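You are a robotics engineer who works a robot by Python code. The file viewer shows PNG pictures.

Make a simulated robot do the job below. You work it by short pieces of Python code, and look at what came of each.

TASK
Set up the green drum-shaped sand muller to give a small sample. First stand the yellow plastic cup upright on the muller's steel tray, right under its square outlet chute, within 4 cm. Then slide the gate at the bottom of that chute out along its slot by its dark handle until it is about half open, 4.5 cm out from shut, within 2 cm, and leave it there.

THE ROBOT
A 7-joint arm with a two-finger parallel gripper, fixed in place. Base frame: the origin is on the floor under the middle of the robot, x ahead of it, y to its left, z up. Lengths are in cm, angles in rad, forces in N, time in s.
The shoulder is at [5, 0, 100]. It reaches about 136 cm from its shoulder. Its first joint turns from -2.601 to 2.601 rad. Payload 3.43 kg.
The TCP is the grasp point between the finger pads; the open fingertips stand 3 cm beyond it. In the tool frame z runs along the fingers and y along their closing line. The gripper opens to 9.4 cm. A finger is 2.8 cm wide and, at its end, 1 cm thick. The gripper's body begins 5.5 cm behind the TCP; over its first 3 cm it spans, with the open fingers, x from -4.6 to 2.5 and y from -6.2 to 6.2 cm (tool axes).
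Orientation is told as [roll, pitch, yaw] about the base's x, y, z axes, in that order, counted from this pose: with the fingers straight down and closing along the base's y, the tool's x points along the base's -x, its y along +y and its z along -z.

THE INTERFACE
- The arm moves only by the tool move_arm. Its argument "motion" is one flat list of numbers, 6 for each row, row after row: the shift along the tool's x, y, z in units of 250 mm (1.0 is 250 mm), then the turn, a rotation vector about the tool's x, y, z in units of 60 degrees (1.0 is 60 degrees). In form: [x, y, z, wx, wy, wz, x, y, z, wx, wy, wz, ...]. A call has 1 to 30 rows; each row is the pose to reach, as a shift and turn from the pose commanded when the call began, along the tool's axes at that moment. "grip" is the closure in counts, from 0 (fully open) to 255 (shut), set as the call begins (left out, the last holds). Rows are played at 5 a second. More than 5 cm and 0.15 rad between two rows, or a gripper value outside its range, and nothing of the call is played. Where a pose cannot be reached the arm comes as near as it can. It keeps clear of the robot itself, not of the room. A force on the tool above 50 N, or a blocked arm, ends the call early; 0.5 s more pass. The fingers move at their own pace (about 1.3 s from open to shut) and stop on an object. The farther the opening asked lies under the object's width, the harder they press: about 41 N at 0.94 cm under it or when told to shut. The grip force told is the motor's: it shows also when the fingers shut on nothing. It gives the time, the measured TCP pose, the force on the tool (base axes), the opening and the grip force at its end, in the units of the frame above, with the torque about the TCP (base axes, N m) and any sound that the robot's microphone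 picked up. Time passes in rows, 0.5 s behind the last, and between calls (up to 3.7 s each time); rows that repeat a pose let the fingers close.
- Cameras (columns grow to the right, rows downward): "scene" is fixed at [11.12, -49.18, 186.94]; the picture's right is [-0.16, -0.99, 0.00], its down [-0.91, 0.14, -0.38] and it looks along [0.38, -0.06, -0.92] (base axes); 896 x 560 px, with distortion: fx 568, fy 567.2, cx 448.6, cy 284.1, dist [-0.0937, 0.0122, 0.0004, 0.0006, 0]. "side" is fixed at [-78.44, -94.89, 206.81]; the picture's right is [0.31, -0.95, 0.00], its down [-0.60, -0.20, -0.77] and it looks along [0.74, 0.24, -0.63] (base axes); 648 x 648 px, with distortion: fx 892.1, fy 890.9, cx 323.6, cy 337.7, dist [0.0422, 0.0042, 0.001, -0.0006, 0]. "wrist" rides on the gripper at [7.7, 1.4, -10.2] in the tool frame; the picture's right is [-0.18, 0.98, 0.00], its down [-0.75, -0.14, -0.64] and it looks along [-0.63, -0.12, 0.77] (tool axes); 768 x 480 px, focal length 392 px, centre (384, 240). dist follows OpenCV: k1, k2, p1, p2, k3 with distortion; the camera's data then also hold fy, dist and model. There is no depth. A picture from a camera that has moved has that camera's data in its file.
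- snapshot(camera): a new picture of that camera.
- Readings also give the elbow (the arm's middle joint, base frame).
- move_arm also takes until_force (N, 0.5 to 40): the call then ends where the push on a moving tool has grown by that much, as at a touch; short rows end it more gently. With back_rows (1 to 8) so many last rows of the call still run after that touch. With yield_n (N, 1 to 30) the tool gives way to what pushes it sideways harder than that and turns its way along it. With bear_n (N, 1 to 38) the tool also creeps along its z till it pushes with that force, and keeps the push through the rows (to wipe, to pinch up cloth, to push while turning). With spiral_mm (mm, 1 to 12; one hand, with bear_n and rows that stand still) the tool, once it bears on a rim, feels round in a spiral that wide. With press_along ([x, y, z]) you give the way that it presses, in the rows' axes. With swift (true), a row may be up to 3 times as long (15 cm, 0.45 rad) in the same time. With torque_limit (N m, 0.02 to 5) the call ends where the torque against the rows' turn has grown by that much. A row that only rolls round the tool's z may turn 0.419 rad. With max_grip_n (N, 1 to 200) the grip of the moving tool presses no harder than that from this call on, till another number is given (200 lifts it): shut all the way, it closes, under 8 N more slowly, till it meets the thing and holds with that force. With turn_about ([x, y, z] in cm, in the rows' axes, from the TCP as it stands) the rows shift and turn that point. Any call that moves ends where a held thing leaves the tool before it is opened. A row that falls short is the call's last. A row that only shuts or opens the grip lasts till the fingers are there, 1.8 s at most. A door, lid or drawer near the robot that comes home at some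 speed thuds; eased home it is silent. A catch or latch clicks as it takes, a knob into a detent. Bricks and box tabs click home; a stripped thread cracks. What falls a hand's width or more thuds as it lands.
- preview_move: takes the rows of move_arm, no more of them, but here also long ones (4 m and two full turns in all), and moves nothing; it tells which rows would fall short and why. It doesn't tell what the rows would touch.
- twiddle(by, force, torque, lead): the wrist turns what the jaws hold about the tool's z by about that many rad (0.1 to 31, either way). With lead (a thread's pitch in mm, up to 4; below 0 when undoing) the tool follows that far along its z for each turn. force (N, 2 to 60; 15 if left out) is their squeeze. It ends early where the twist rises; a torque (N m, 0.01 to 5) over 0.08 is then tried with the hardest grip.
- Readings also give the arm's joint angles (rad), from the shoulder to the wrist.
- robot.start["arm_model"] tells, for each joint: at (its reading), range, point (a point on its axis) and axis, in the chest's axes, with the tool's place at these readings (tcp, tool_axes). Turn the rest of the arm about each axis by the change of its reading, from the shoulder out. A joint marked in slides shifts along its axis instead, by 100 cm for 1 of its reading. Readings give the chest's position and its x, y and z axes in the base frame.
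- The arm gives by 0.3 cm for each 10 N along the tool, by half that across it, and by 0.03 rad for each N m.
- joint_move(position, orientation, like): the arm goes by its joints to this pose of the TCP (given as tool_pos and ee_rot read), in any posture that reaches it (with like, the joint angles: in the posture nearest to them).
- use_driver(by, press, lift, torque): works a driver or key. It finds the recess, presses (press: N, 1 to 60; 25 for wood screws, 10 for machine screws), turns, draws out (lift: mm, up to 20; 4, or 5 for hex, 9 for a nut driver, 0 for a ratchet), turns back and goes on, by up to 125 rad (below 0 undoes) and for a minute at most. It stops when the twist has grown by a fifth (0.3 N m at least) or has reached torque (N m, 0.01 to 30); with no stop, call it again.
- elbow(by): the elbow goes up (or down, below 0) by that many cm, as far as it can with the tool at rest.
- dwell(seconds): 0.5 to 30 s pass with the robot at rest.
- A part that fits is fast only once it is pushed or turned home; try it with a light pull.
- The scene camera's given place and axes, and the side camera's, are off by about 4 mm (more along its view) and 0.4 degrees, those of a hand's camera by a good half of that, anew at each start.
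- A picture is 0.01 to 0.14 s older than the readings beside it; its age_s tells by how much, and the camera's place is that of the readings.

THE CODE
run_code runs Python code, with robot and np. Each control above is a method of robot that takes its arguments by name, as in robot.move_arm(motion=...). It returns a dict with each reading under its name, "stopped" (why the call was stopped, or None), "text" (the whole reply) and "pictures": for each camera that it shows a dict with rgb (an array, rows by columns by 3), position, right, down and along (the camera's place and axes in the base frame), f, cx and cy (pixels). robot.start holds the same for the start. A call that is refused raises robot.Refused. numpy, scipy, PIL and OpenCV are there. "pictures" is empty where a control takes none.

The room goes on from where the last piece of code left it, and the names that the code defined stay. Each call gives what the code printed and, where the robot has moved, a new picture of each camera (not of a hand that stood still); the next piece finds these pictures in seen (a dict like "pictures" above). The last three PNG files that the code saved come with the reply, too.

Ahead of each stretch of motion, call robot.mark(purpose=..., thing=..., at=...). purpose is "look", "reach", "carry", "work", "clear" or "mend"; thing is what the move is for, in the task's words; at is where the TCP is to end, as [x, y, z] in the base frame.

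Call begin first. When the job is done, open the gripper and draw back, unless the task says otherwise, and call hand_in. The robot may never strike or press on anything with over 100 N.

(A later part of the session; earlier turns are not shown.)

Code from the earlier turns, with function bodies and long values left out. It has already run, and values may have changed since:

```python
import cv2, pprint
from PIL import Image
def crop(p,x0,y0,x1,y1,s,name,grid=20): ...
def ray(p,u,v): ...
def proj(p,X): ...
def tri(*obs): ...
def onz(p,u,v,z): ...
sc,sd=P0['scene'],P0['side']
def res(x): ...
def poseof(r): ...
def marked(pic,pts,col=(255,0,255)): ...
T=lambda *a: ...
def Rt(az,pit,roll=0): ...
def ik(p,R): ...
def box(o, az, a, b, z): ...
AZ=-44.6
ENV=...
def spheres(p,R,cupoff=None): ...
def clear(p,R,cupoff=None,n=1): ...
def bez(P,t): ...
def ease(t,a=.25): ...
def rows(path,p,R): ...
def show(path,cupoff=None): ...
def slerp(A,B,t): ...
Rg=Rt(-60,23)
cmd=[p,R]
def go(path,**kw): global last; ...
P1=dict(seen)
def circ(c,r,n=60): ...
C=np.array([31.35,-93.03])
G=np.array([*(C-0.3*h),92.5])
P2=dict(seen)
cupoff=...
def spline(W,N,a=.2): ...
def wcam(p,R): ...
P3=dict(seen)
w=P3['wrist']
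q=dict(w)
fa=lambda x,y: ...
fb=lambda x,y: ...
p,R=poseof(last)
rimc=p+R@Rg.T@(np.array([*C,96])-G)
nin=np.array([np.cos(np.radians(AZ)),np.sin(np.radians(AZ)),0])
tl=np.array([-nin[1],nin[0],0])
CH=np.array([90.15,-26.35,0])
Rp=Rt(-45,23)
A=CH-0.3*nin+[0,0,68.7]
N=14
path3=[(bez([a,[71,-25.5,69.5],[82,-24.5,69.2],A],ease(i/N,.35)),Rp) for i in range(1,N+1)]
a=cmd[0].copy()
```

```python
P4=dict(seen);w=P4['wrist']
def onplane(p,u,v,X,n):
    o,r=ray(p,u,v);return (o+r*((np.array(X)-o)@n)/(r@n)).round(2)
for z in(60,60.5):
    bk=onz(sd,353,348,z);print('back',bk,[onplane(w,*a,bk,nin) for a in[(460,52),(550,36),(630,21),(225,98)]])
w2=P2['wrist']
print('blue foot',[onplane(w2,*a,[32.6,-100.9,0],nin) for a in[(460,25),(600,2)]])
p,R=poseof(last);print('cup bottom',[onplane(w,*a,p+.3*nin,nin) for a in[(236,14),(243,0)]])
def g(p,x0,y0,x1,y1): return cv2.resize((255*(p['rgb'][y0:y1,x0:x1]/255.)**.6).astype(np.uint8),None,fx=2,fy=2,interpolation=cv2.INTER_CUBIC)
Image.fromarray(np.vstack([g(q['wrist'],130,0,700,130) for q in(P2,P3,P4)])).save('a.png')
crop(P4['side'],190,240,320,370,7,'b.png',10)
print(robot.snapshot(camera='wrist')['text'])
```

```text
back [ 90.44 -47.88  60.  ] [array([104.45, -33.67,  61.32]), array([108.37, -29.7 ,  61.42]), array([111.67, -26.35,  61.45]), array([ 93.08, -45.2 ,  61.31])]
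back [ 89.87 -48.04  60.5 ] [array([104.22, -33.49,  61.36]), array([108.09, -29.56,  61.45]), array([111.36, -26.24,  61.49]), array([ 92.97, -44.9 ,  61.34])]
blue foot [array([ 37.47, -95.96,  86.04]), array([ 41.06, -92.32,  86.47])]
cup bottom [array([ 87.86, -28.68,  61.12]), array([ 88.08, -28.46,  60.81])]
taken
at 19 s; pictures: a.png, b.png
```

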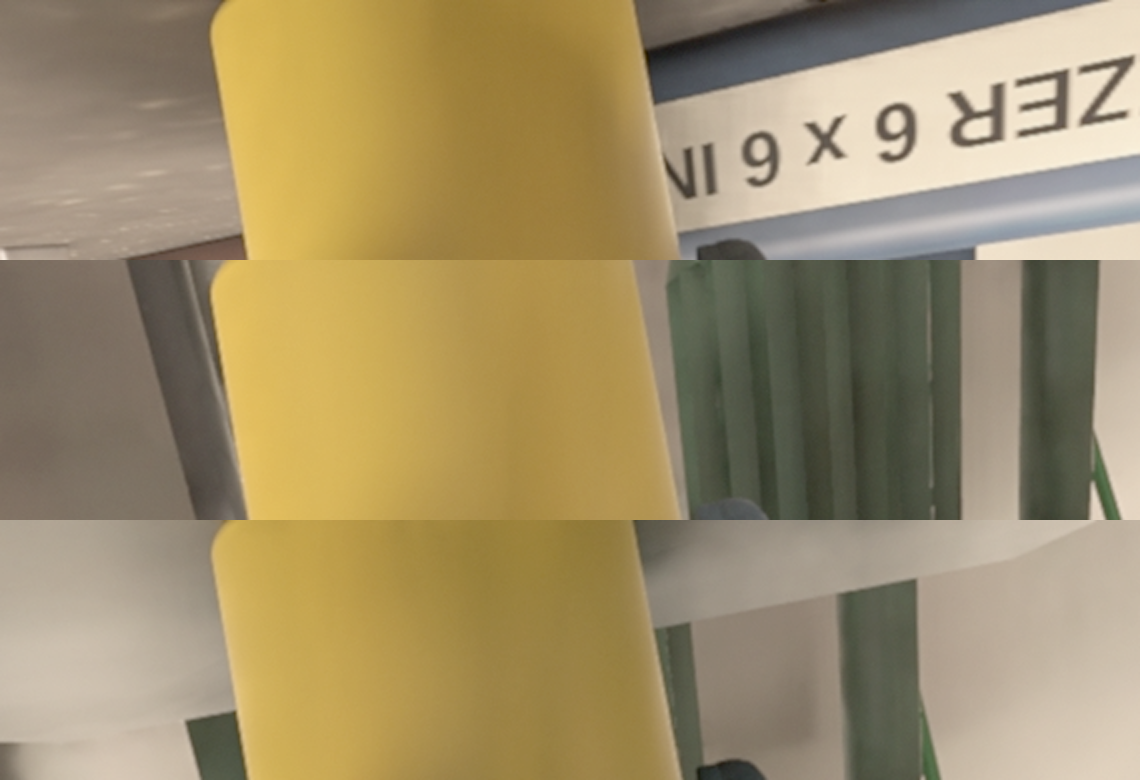

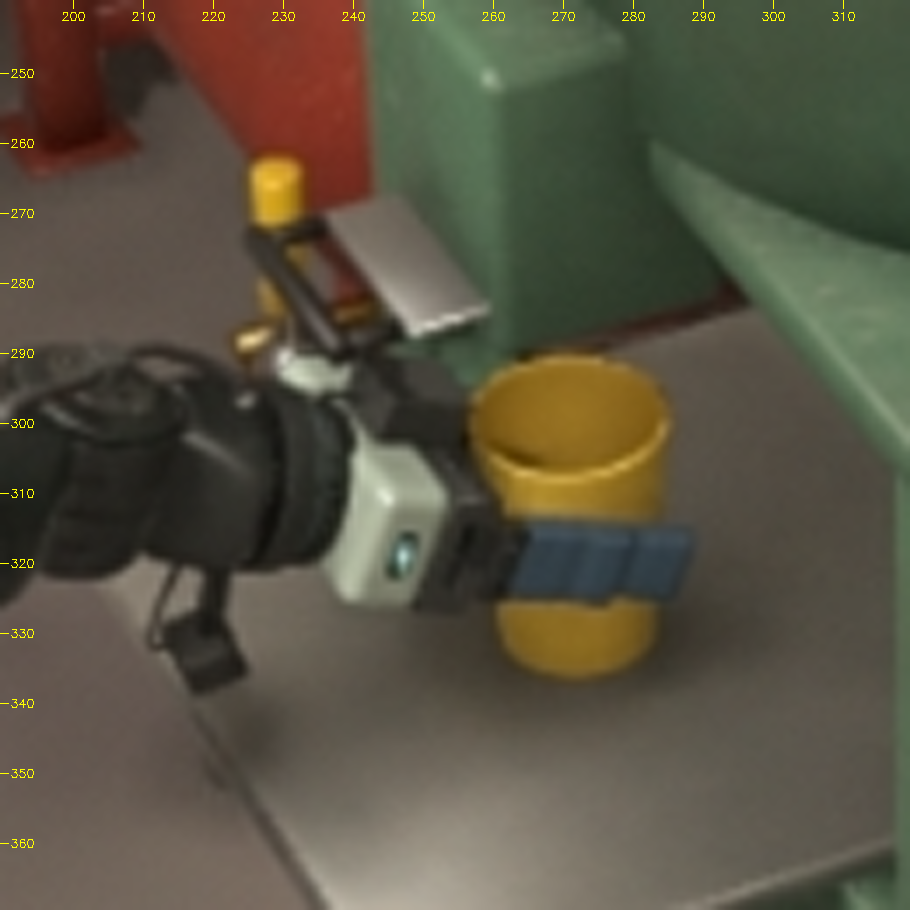

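```python
ENV['tray']=box((69.4,-27.2),AZ,(0,30),(0,32),(59,60.6))
H=np.array([82.95,-19.25,80.15]);Rh=Rt(AZ,0,-90);PH=H-8*nin
a=np.array([A[0],A[1],68.0]);cmd[:]=[a,Rp]
N=24;path4=[]
for i in range(1,N+1):
    t=ease(i/N,.2)
    path4.append((bez([a,a-12*nin,PH-3*nin-[0,0,9],PH],t),slerp(Rp,Rh,ease((i-7)/(N-7),.25))))
def cupclear(p,R):
    return round(min(np.hypot(max(0,np.linalg.norm((c-CH)[:2])-3.75),max(0,c[2]-71.6))-r for n,c,r in spheres(p,R)),1)
print([(float(cupclear(*q)),clear(*q)[0]) for q in path4])
pv=robot.preview_move(motion=rows(path4,*cmd))['text'];print(pv)
assert 'every row' in pv and min(clear(*q)[0][0] for q in path4)>1.4 and min(cupclear(*q) for q in path4[7:])>1.2
robot.mark(purpose='clear',thing='yellow plastic cup',at=[float(x) for x in a])
go([(a,Rp)],grip=0)
assert last['width']>9.2
robot.mark(purpose='reach',thing='dark handle of the gate',at=[float(x) for x in PH])
go(path4);
```

```text
[(0.4, (2.0, 'cam', 'tray')), (0.5, (2.0, 'cam', 'tray')), (0.7, (2.2, 'cam', 'tray')), (0.9, (2.8, 'cam', 'tray')), (1.4, (3.4, 'body', 'gate')), (2.2, (3.8, 'body', 'gate')), (3.3, (4.3, 'body', 'gate')), (4.5, (4.7, 'body', 'gate')), (5.7, (5.2, 'body', 'gate')), (6.7, (5.9, 'body', 'gate')), (7.7, (6.1, 'finger', 'tray')), (8.6, (5.9, 'finger', 'gate')), (9.5, (5.3, 'finger', 'gate')), (10.5, (4.5, 'finger', 'gate')), (11.4, (4.0, 'finger', 'gate')), (11.9, (3.8, 'finger', 'gate')), (12.2, (4.0, 'finger', 'gate')), (12.3, (4.3, 'finger', 'gate')), (12.3, (4.6, 'finger', 'gate')), (12.1, (5.0, 'finger', 'gate')), (12.0, (5.4, 'finger', 'gate')), (11.9, (5.8, 'finger', 'gate')), (11.8, (6.0, 'finger', 'gate')), (11.8, (5.9, 'finger', 'gate'))]
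max step 1.69 0.126
every row is in reach
max step 0 0
clock: 20.2
tool_pos: [89.87, -26.21, 67.96]
ee_rot: [-0.002, -1.163, -0.786]
wrist_force: [-0.2, 0.3, 0.6]
mean force: [0.06, 0.26, -0.07]
torque: [-0.02, -0.02, -0.02]
width: 9.39
gripper_force: 0.1
joint angles: [0.182, 1.251, 0.131, 0.14, -1.312, -0.572, 1.534]
elbow: [67.7, -11.52, 78.83]
joints allow a turn about the tool's z of: [1.396, -4.538]
chest position: [-0.05, -0.03, 99.94]
chest axes: [[1.0, 0.0, 0.0], [0.0, 1.0, 0.0], [0.0, 0.0, 1.0]]
max step 1.69 0.126
clock: 25.5
tool_pos: [77.21, -13.53, 80.17]
ee_rot: [-1.574, 0.001, 0.789]
wrist_force: [0.2, -0.7, 0.0]
torque: [-0.01, 0.02, -0.02]
width: 9.39
gripper_force: 0.0
joint angles: [-0.009, 1.241, 0.054, 0.061, -1.881, -0.843, 0.447]
elbow: [53.48, 0.31, 83.24]
joints allow a turn about the tool's z of: [2.443, -3.316]
chest position: [-0.05, -0.03, 99.94]
chest axes: [[1.0, 0.0, 0.0], [0.0, 1.0, 0.0], [0.0, 0.0, 1.0]]
at 25 s; pictures: scene, wrist, side
```

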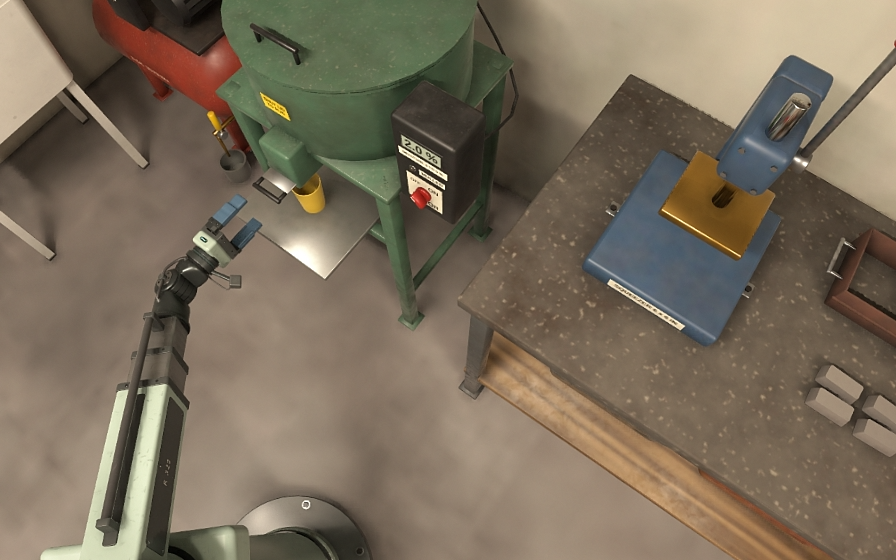

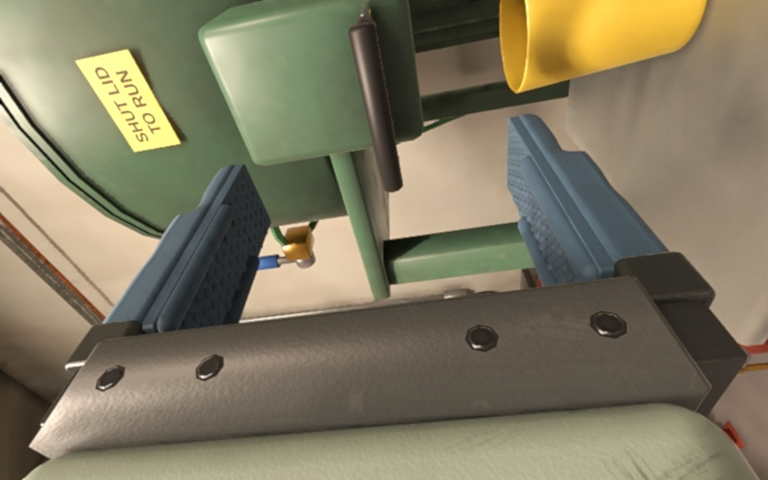

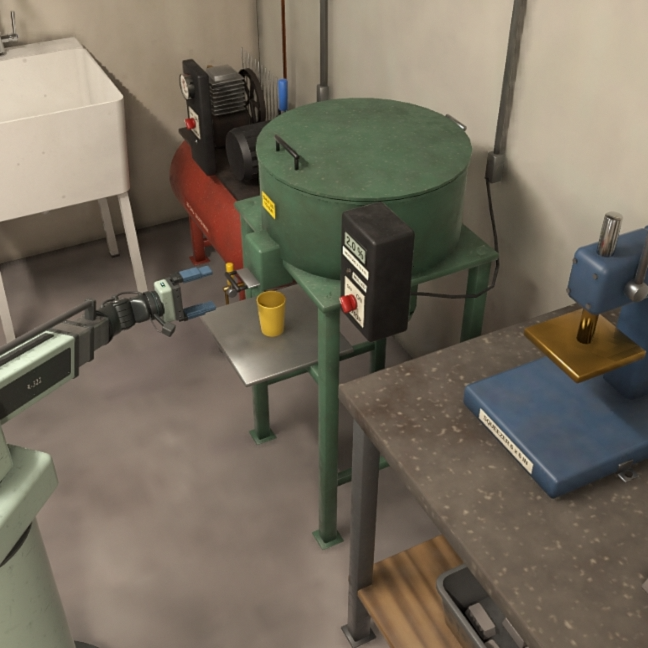

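```python
P5=dict(seen);w=P5['wrist']
fa=lambda x,y:(sc,220+x/6-.5,110+y/6-.5)
fb=lambda x,y:(sd,180+x/6-.5,210+y/6-.5)
e1=tri(fa(360,556),fb(348,484),(w,361,28));e2=tri(fa(198,445),fb(275,378),(w,393,189));print(e1,e2,(e1[0]+e2[0])/2)
print(tri(fa(360,556),(w,361,28)),tri(fa(198,445),(w,393,189)))
print('chute top corners',tri(fa(408,297),fb(484,250),(w,201,35)),tri(fa(236,185),fb(395,150),(w,254,163)))
for nm,f,l in(('scene',fa,[(629,1012),(78,615),(957,640)]),('side',fb,[(400,1047),(116,622),(1038,828)])):
    a,b,c=[onz(*f(*x),60.5) for x in l];print(nm,np.degrees(np.arctan2(*(b-a)[1::-1]))-90,np.degrees(np.arctan2(*(c-a)[1::-1])))
crop(w,300,0,460,210,5,'a.png')
```

```text
(array([ 79.77, -22.13,  80.21]), [0.45, 0.42, 0.15]) (array([ 85.51, -16.44,  80.28]), [0.31, 0.33, 0.05]) [ 82.64  -19.285  80.245]
(array([ 80.08, -22.39,  80.27]), [0.17, 0.17]) (array([ 85.79, -16.58,  80.33]), [0.07, 0.07])
chute top corners (array([ 84.02, -26.56,  89.58]), [0.32, 0.25, 0.19]) (array([ 89.56, -20.7 ,  89.74]), [0.4, 0.37, 0.1])
scene -44.94902512064414 -45.01905413282371
side -44.68077119099191 -44.139193293851015
at 25 s; pictures: a.png
```

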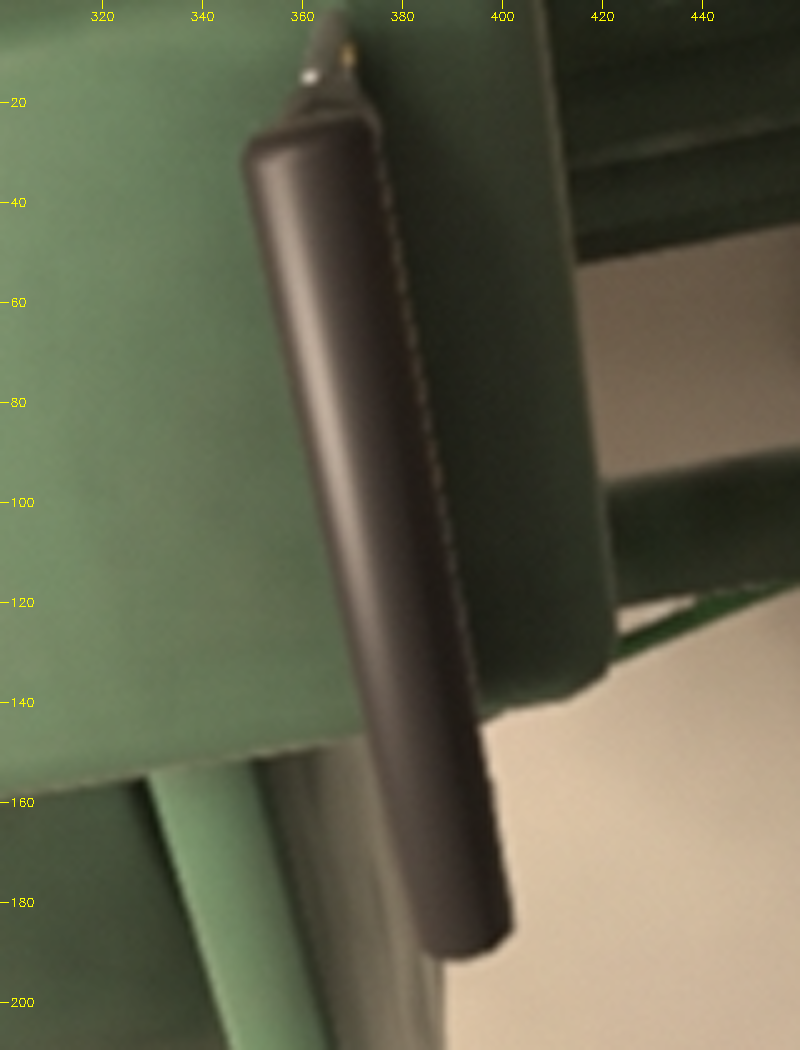

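```python
H=np.array([82.8,-19.4,80.25]);GH=H-0.7*nin;a=cmd[0].copy();N=7
robot.mark(purpose='reach',thing='dark handle of the gate',at=[float(x) for x in GH])
go([(a+(GH-a)*ease(i/N,.35),Rh) for i in range(1,N+1)],grip=165,max_grip_n=35)
if not last['stopped'] and np.linalg.norm(last['wrist_force'])<5:
    go([(GH,Rh)],grip=255)
```

```text
max step 1.6 0.0
clock: 27.4
tool_pos: [82.28, -19.07, 80.23]
ee_rot: [-1.57, 0.001, 0.787]
wrist_force: [-0.1, -0.8, -0.3]
torque: [0.03, 0.01, -0.01]
width: 3.32
gripper_force: 0.0
joint angles: [0.077, 1.269, 0.079, 0.086, -1.906, -0.759, 0.447]
elbow: [58.58, -4.2, 83.37]
joints allow a turn about the tool's z of: [2.443, -3.316]
chest position: [-0.05, -0.03, 99.94]
chest axes: [[1.0, 0.0, 0.0], [0.0, 1.0, 0.0], [0.0, 0.0, 1.0]]
max step 0 0
clock: 28.3
tool_pos: [82.27, -19.02, 80.18]
ee_rot: [-1.57, -0.001, 0.787]
wrist_force: [0.1, 0.8, -0.3]
mean force: [-0.06, -0.07, -0.01]
torque: [0.0, -0.01, -0.02]
width: 1.16
gripper_force: 36.0
joint angles: [0.075, 1.269, 0.079, 0.086, -1.906, -0.759, 0.447]
elbow: [58.58, -4.2, 83.37]
joints allow a turn about the tool's z of: [2.443, -3.316]
chest position: [-0.05, -0.03, 99.94]
chest axes: [[1.0, 0.0, 0.0], [0.0, 1.0, 0.0], [0.0, 0.0, 1.0]]
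at 28 s; pictures: scene, wrist, side
```

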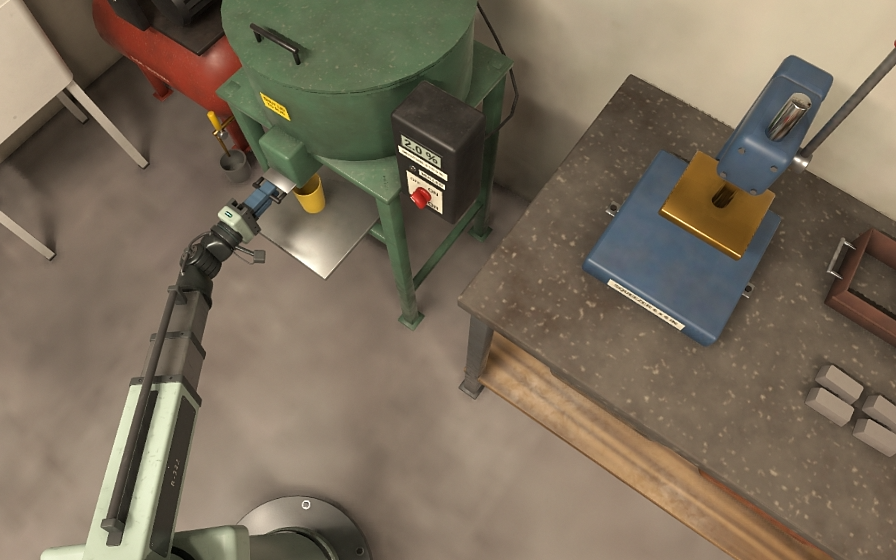

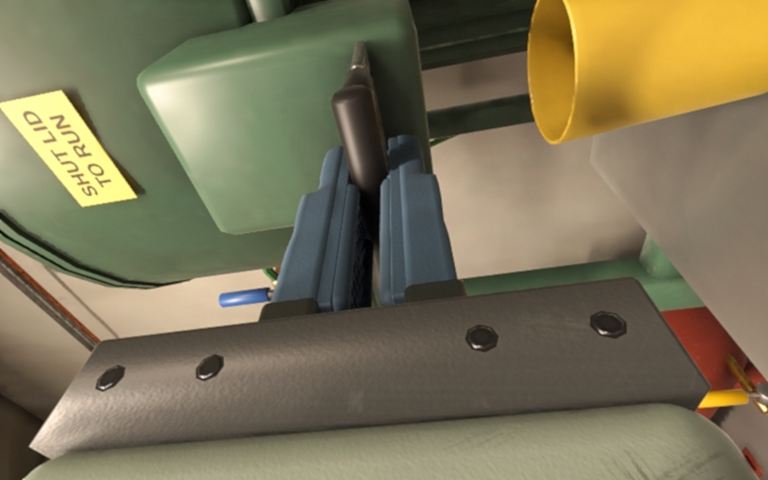

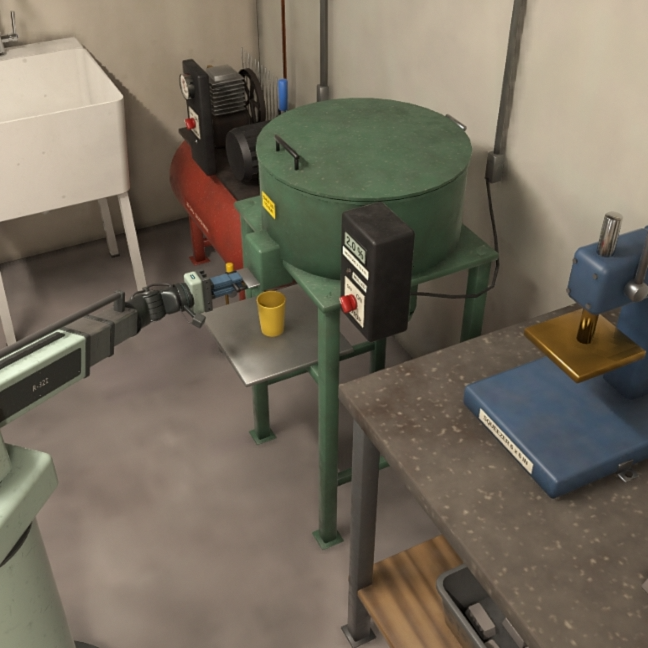

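```python
P6=dict(seen);p0=poseof(last)[0]
E=GH-4.6*nin;N=12
robot.mark(purpose='work',thing='gate of the chute, by its dark handle',at=[float(x) for x in E])
go([(GH+(E-GH)*ease(i/N,.2),Rh) for i in range(1,N+1)],until_force=25)
print('pulled',(p0-poseof(last)[0])@nin)
```

```text
max step 0.48 0
clock: 31.0
tool_pos: [79.25, -15.87, 80.14]
ee_rot: [-1.57, -0.001, 0.787]
wrist_force: [1.8, -2.1, 1.3]
torque: [0.08, 0.12, -0.1]
width: 1.15
gripper_force: 35.0
joint angles: [0.028, 1.253, 0.063, 0.07, -1.89, -0.808, 0.447]
elbow: [55.93, -1.29, 83.4]
joints allow a turn about the tool's z of: [2.443, -3.316]
chest position: [-0.04, -0.04, 99.94]
chest axes: [[1.0, 0.0, -0.0001], [0.0, 1.0, 0.0001], [0.0001, -0.0001, 1.0]]
pulled 4.362100775827568
at 31 s; pictures: scene, wrist, side
```

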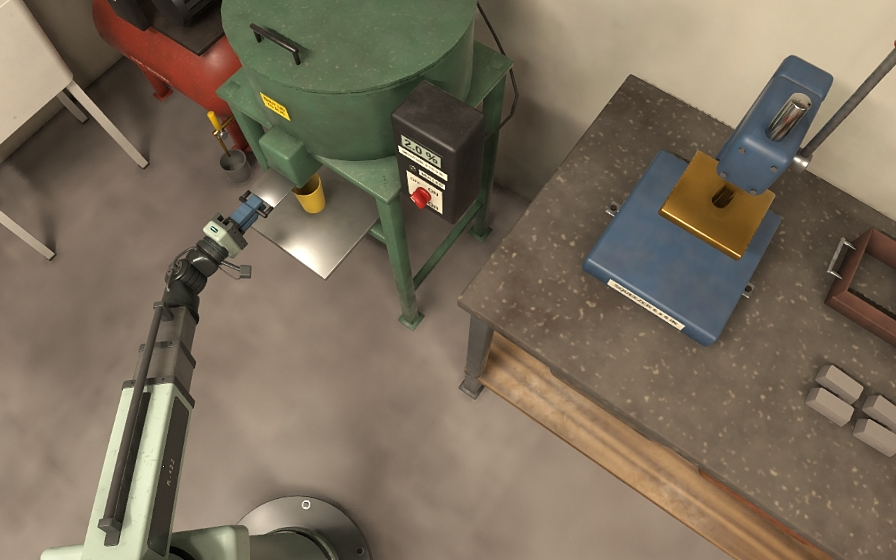

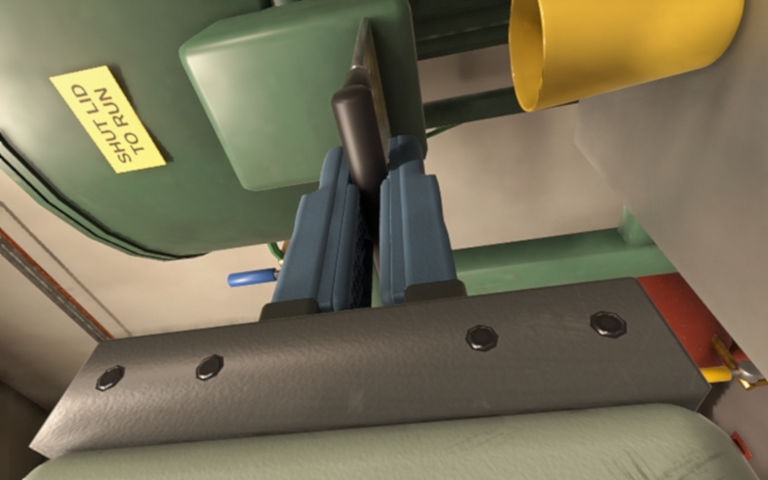

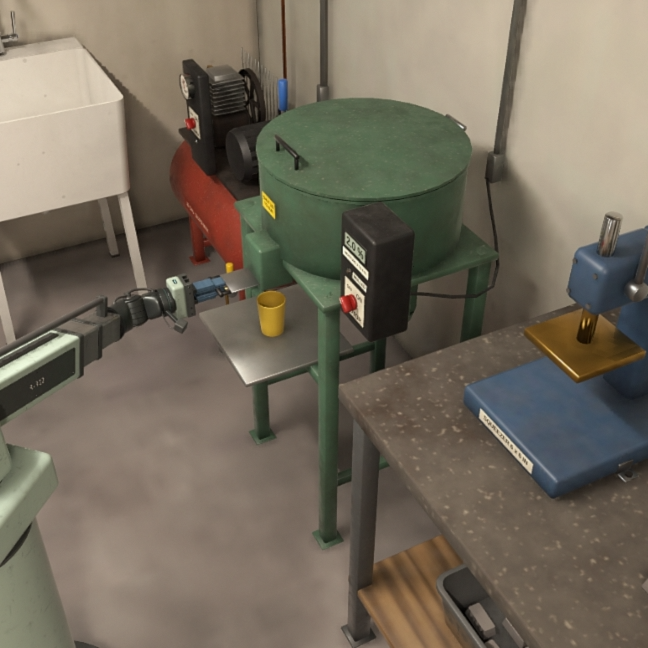

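```python
B=E-12*nin;N=8
print(ik(B,Rh)[0])
robot.mark(purpose='clear',thing='dark handle of the gate',at=[float(x) for x in B])
go([(E,Rh)],grip=170)
assert last['width']>2.6
go([(E+(B-E)*ease(i/N,.35),Rh) for i in range(1,N+1)],grip=0);
```

```text
[-0.13174838  1.20582424 55.3340292  -1.84136547 -0.9603921   0.450685  ]
max step 0 0
clock: 31.7
tool_pos: [79.08, -15.61, 80.13]
ee_rot: [-1.57, -0.001, 0.787]
wrist_force: [-0.3, -0.4, 0.0]
mean force: [0.67, -0.74, -0.33]
torque: [0.0, -0.01, -0.03]
width: 3.12
gripper_force: 0.0
joint angles: [0.026, 1.253, 0.063, 0.068, -1.89, -0.81, 0.447]
elbow: [55.36, -1.11, 83.24]
joints allow a turn about the tool's z of: [2.443, -3.316]
chest position: [-0.05, -0.03, 99.94]
chest axes: [[1.0, 0.0, 0.0], [0.0, 1.0, 0.0], [0.0, 0.0, 1.0]]
max step 2.31 0
clock: 33.7
tool_pos: [70.56, -7.05, 80.19]
ee_rot: [-1.57, -0.001, 0.787]
wrist_force: [-0.7, 0.3, 0.5]
torque: [0.02, 0.04, 0.02]
width: 9.4
gripper_force: 0.1
joint angles: [-0.134, 1.204, 0.024, 0.031, -1.838, -0.969, 0.449]
elbow: [47.36, 5.81, 83.49]
joints allow a turn about the tool's z of: [2.443, -3.316]
chest position: [-0.05, -0.03, 99.94]
chest axes: [[1.0, 0.0, 0.0], [0.0, 1.0, 0.0], [0.0, 0.0, 1.0]]
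at 34 s; pictures: scene, wrist, side
```

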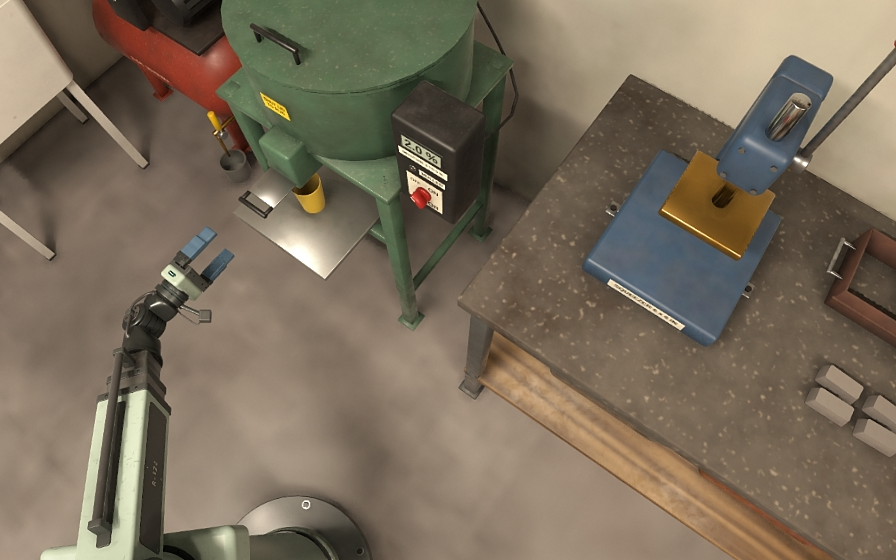

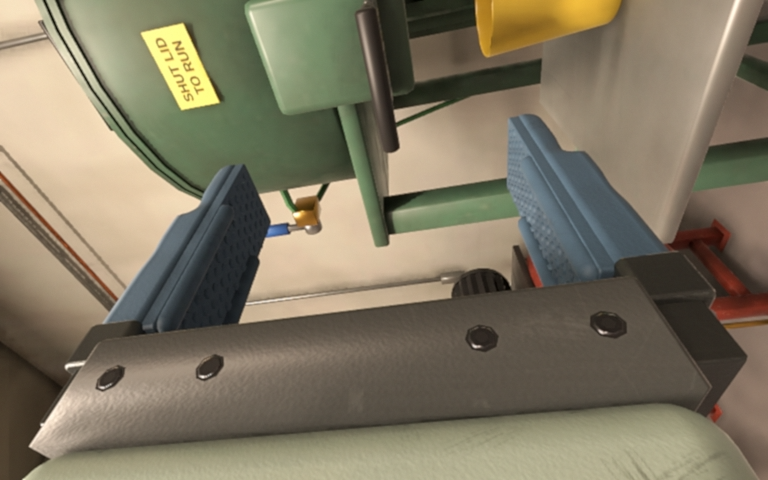

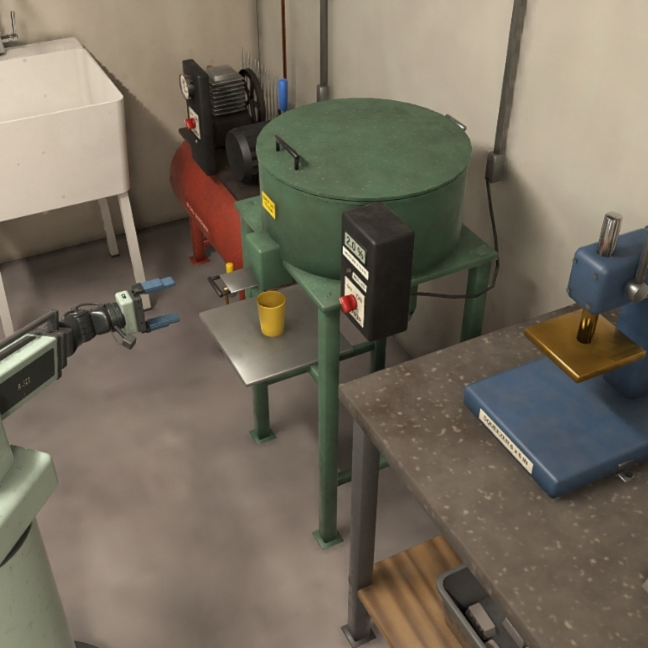

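```python
P7=dict(seen)
def blob(p):
    m=p['rgb'][172:222,232:290].max(2)<62;y,x=np.nonzero(m);return x.mean()+232,y.mean()+172,m.sum()
b0,b1=blob(P1['scene']),blob(P7['scene']);d=onz(sc,*b1[:2],80.25)-onz(sc,*b0[:2],80.25);print(b0,b1,'travel',-d@nin,'side',d@tl)
ring=np.r_[circ(CH+[0,0,71.5],3.72,20),circ(CH+[0,0,60.7],2.7,12)]
crop(marked(P7['scene'],ring),225,120,345,240,7,'a.png',10)
crop(marked(P7['side'],ring),195,225,315,345,7,'b.png',10)
```

```text
(np.float64(265.3216783216783), np.float64(188.30769230769232), np.int64(143)) (np.float64(253.31578947368422), np.float64(204.37593984962405), np.int64(133)) travel 4.579657786823203 side -0.6539377306667628
at 34 s; pictures: a.png, b.png
```

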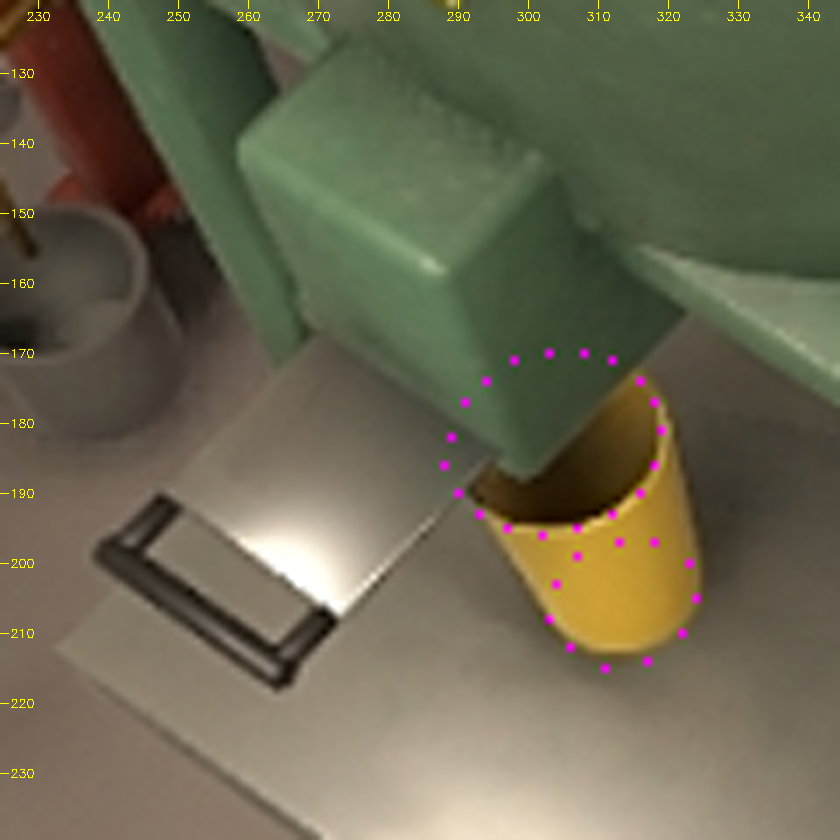

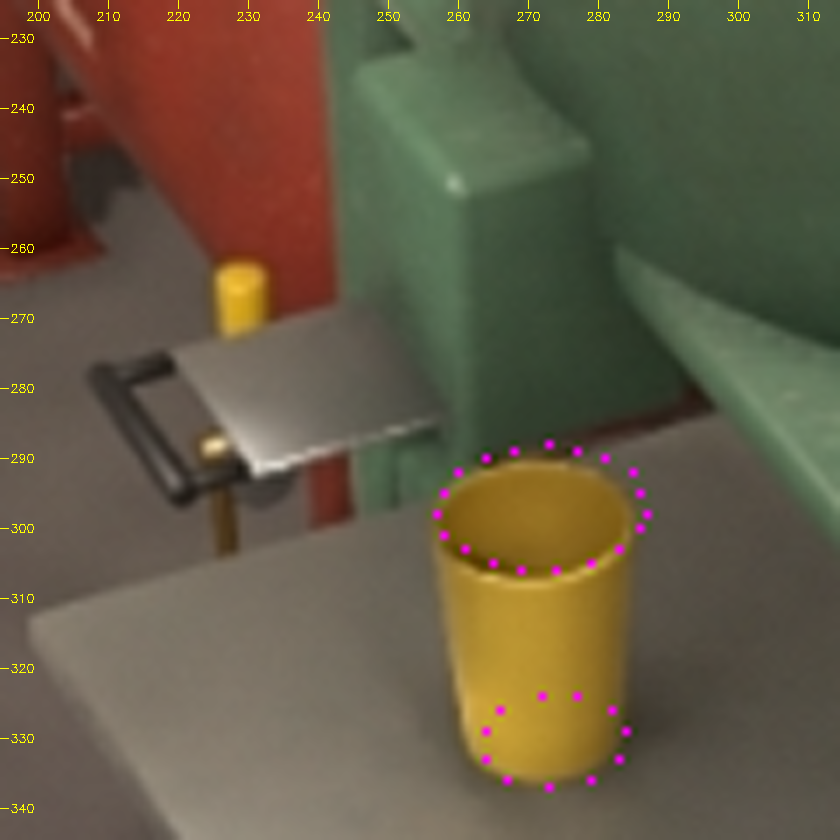

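Request:
hand_in()

```text
Handed in.
```

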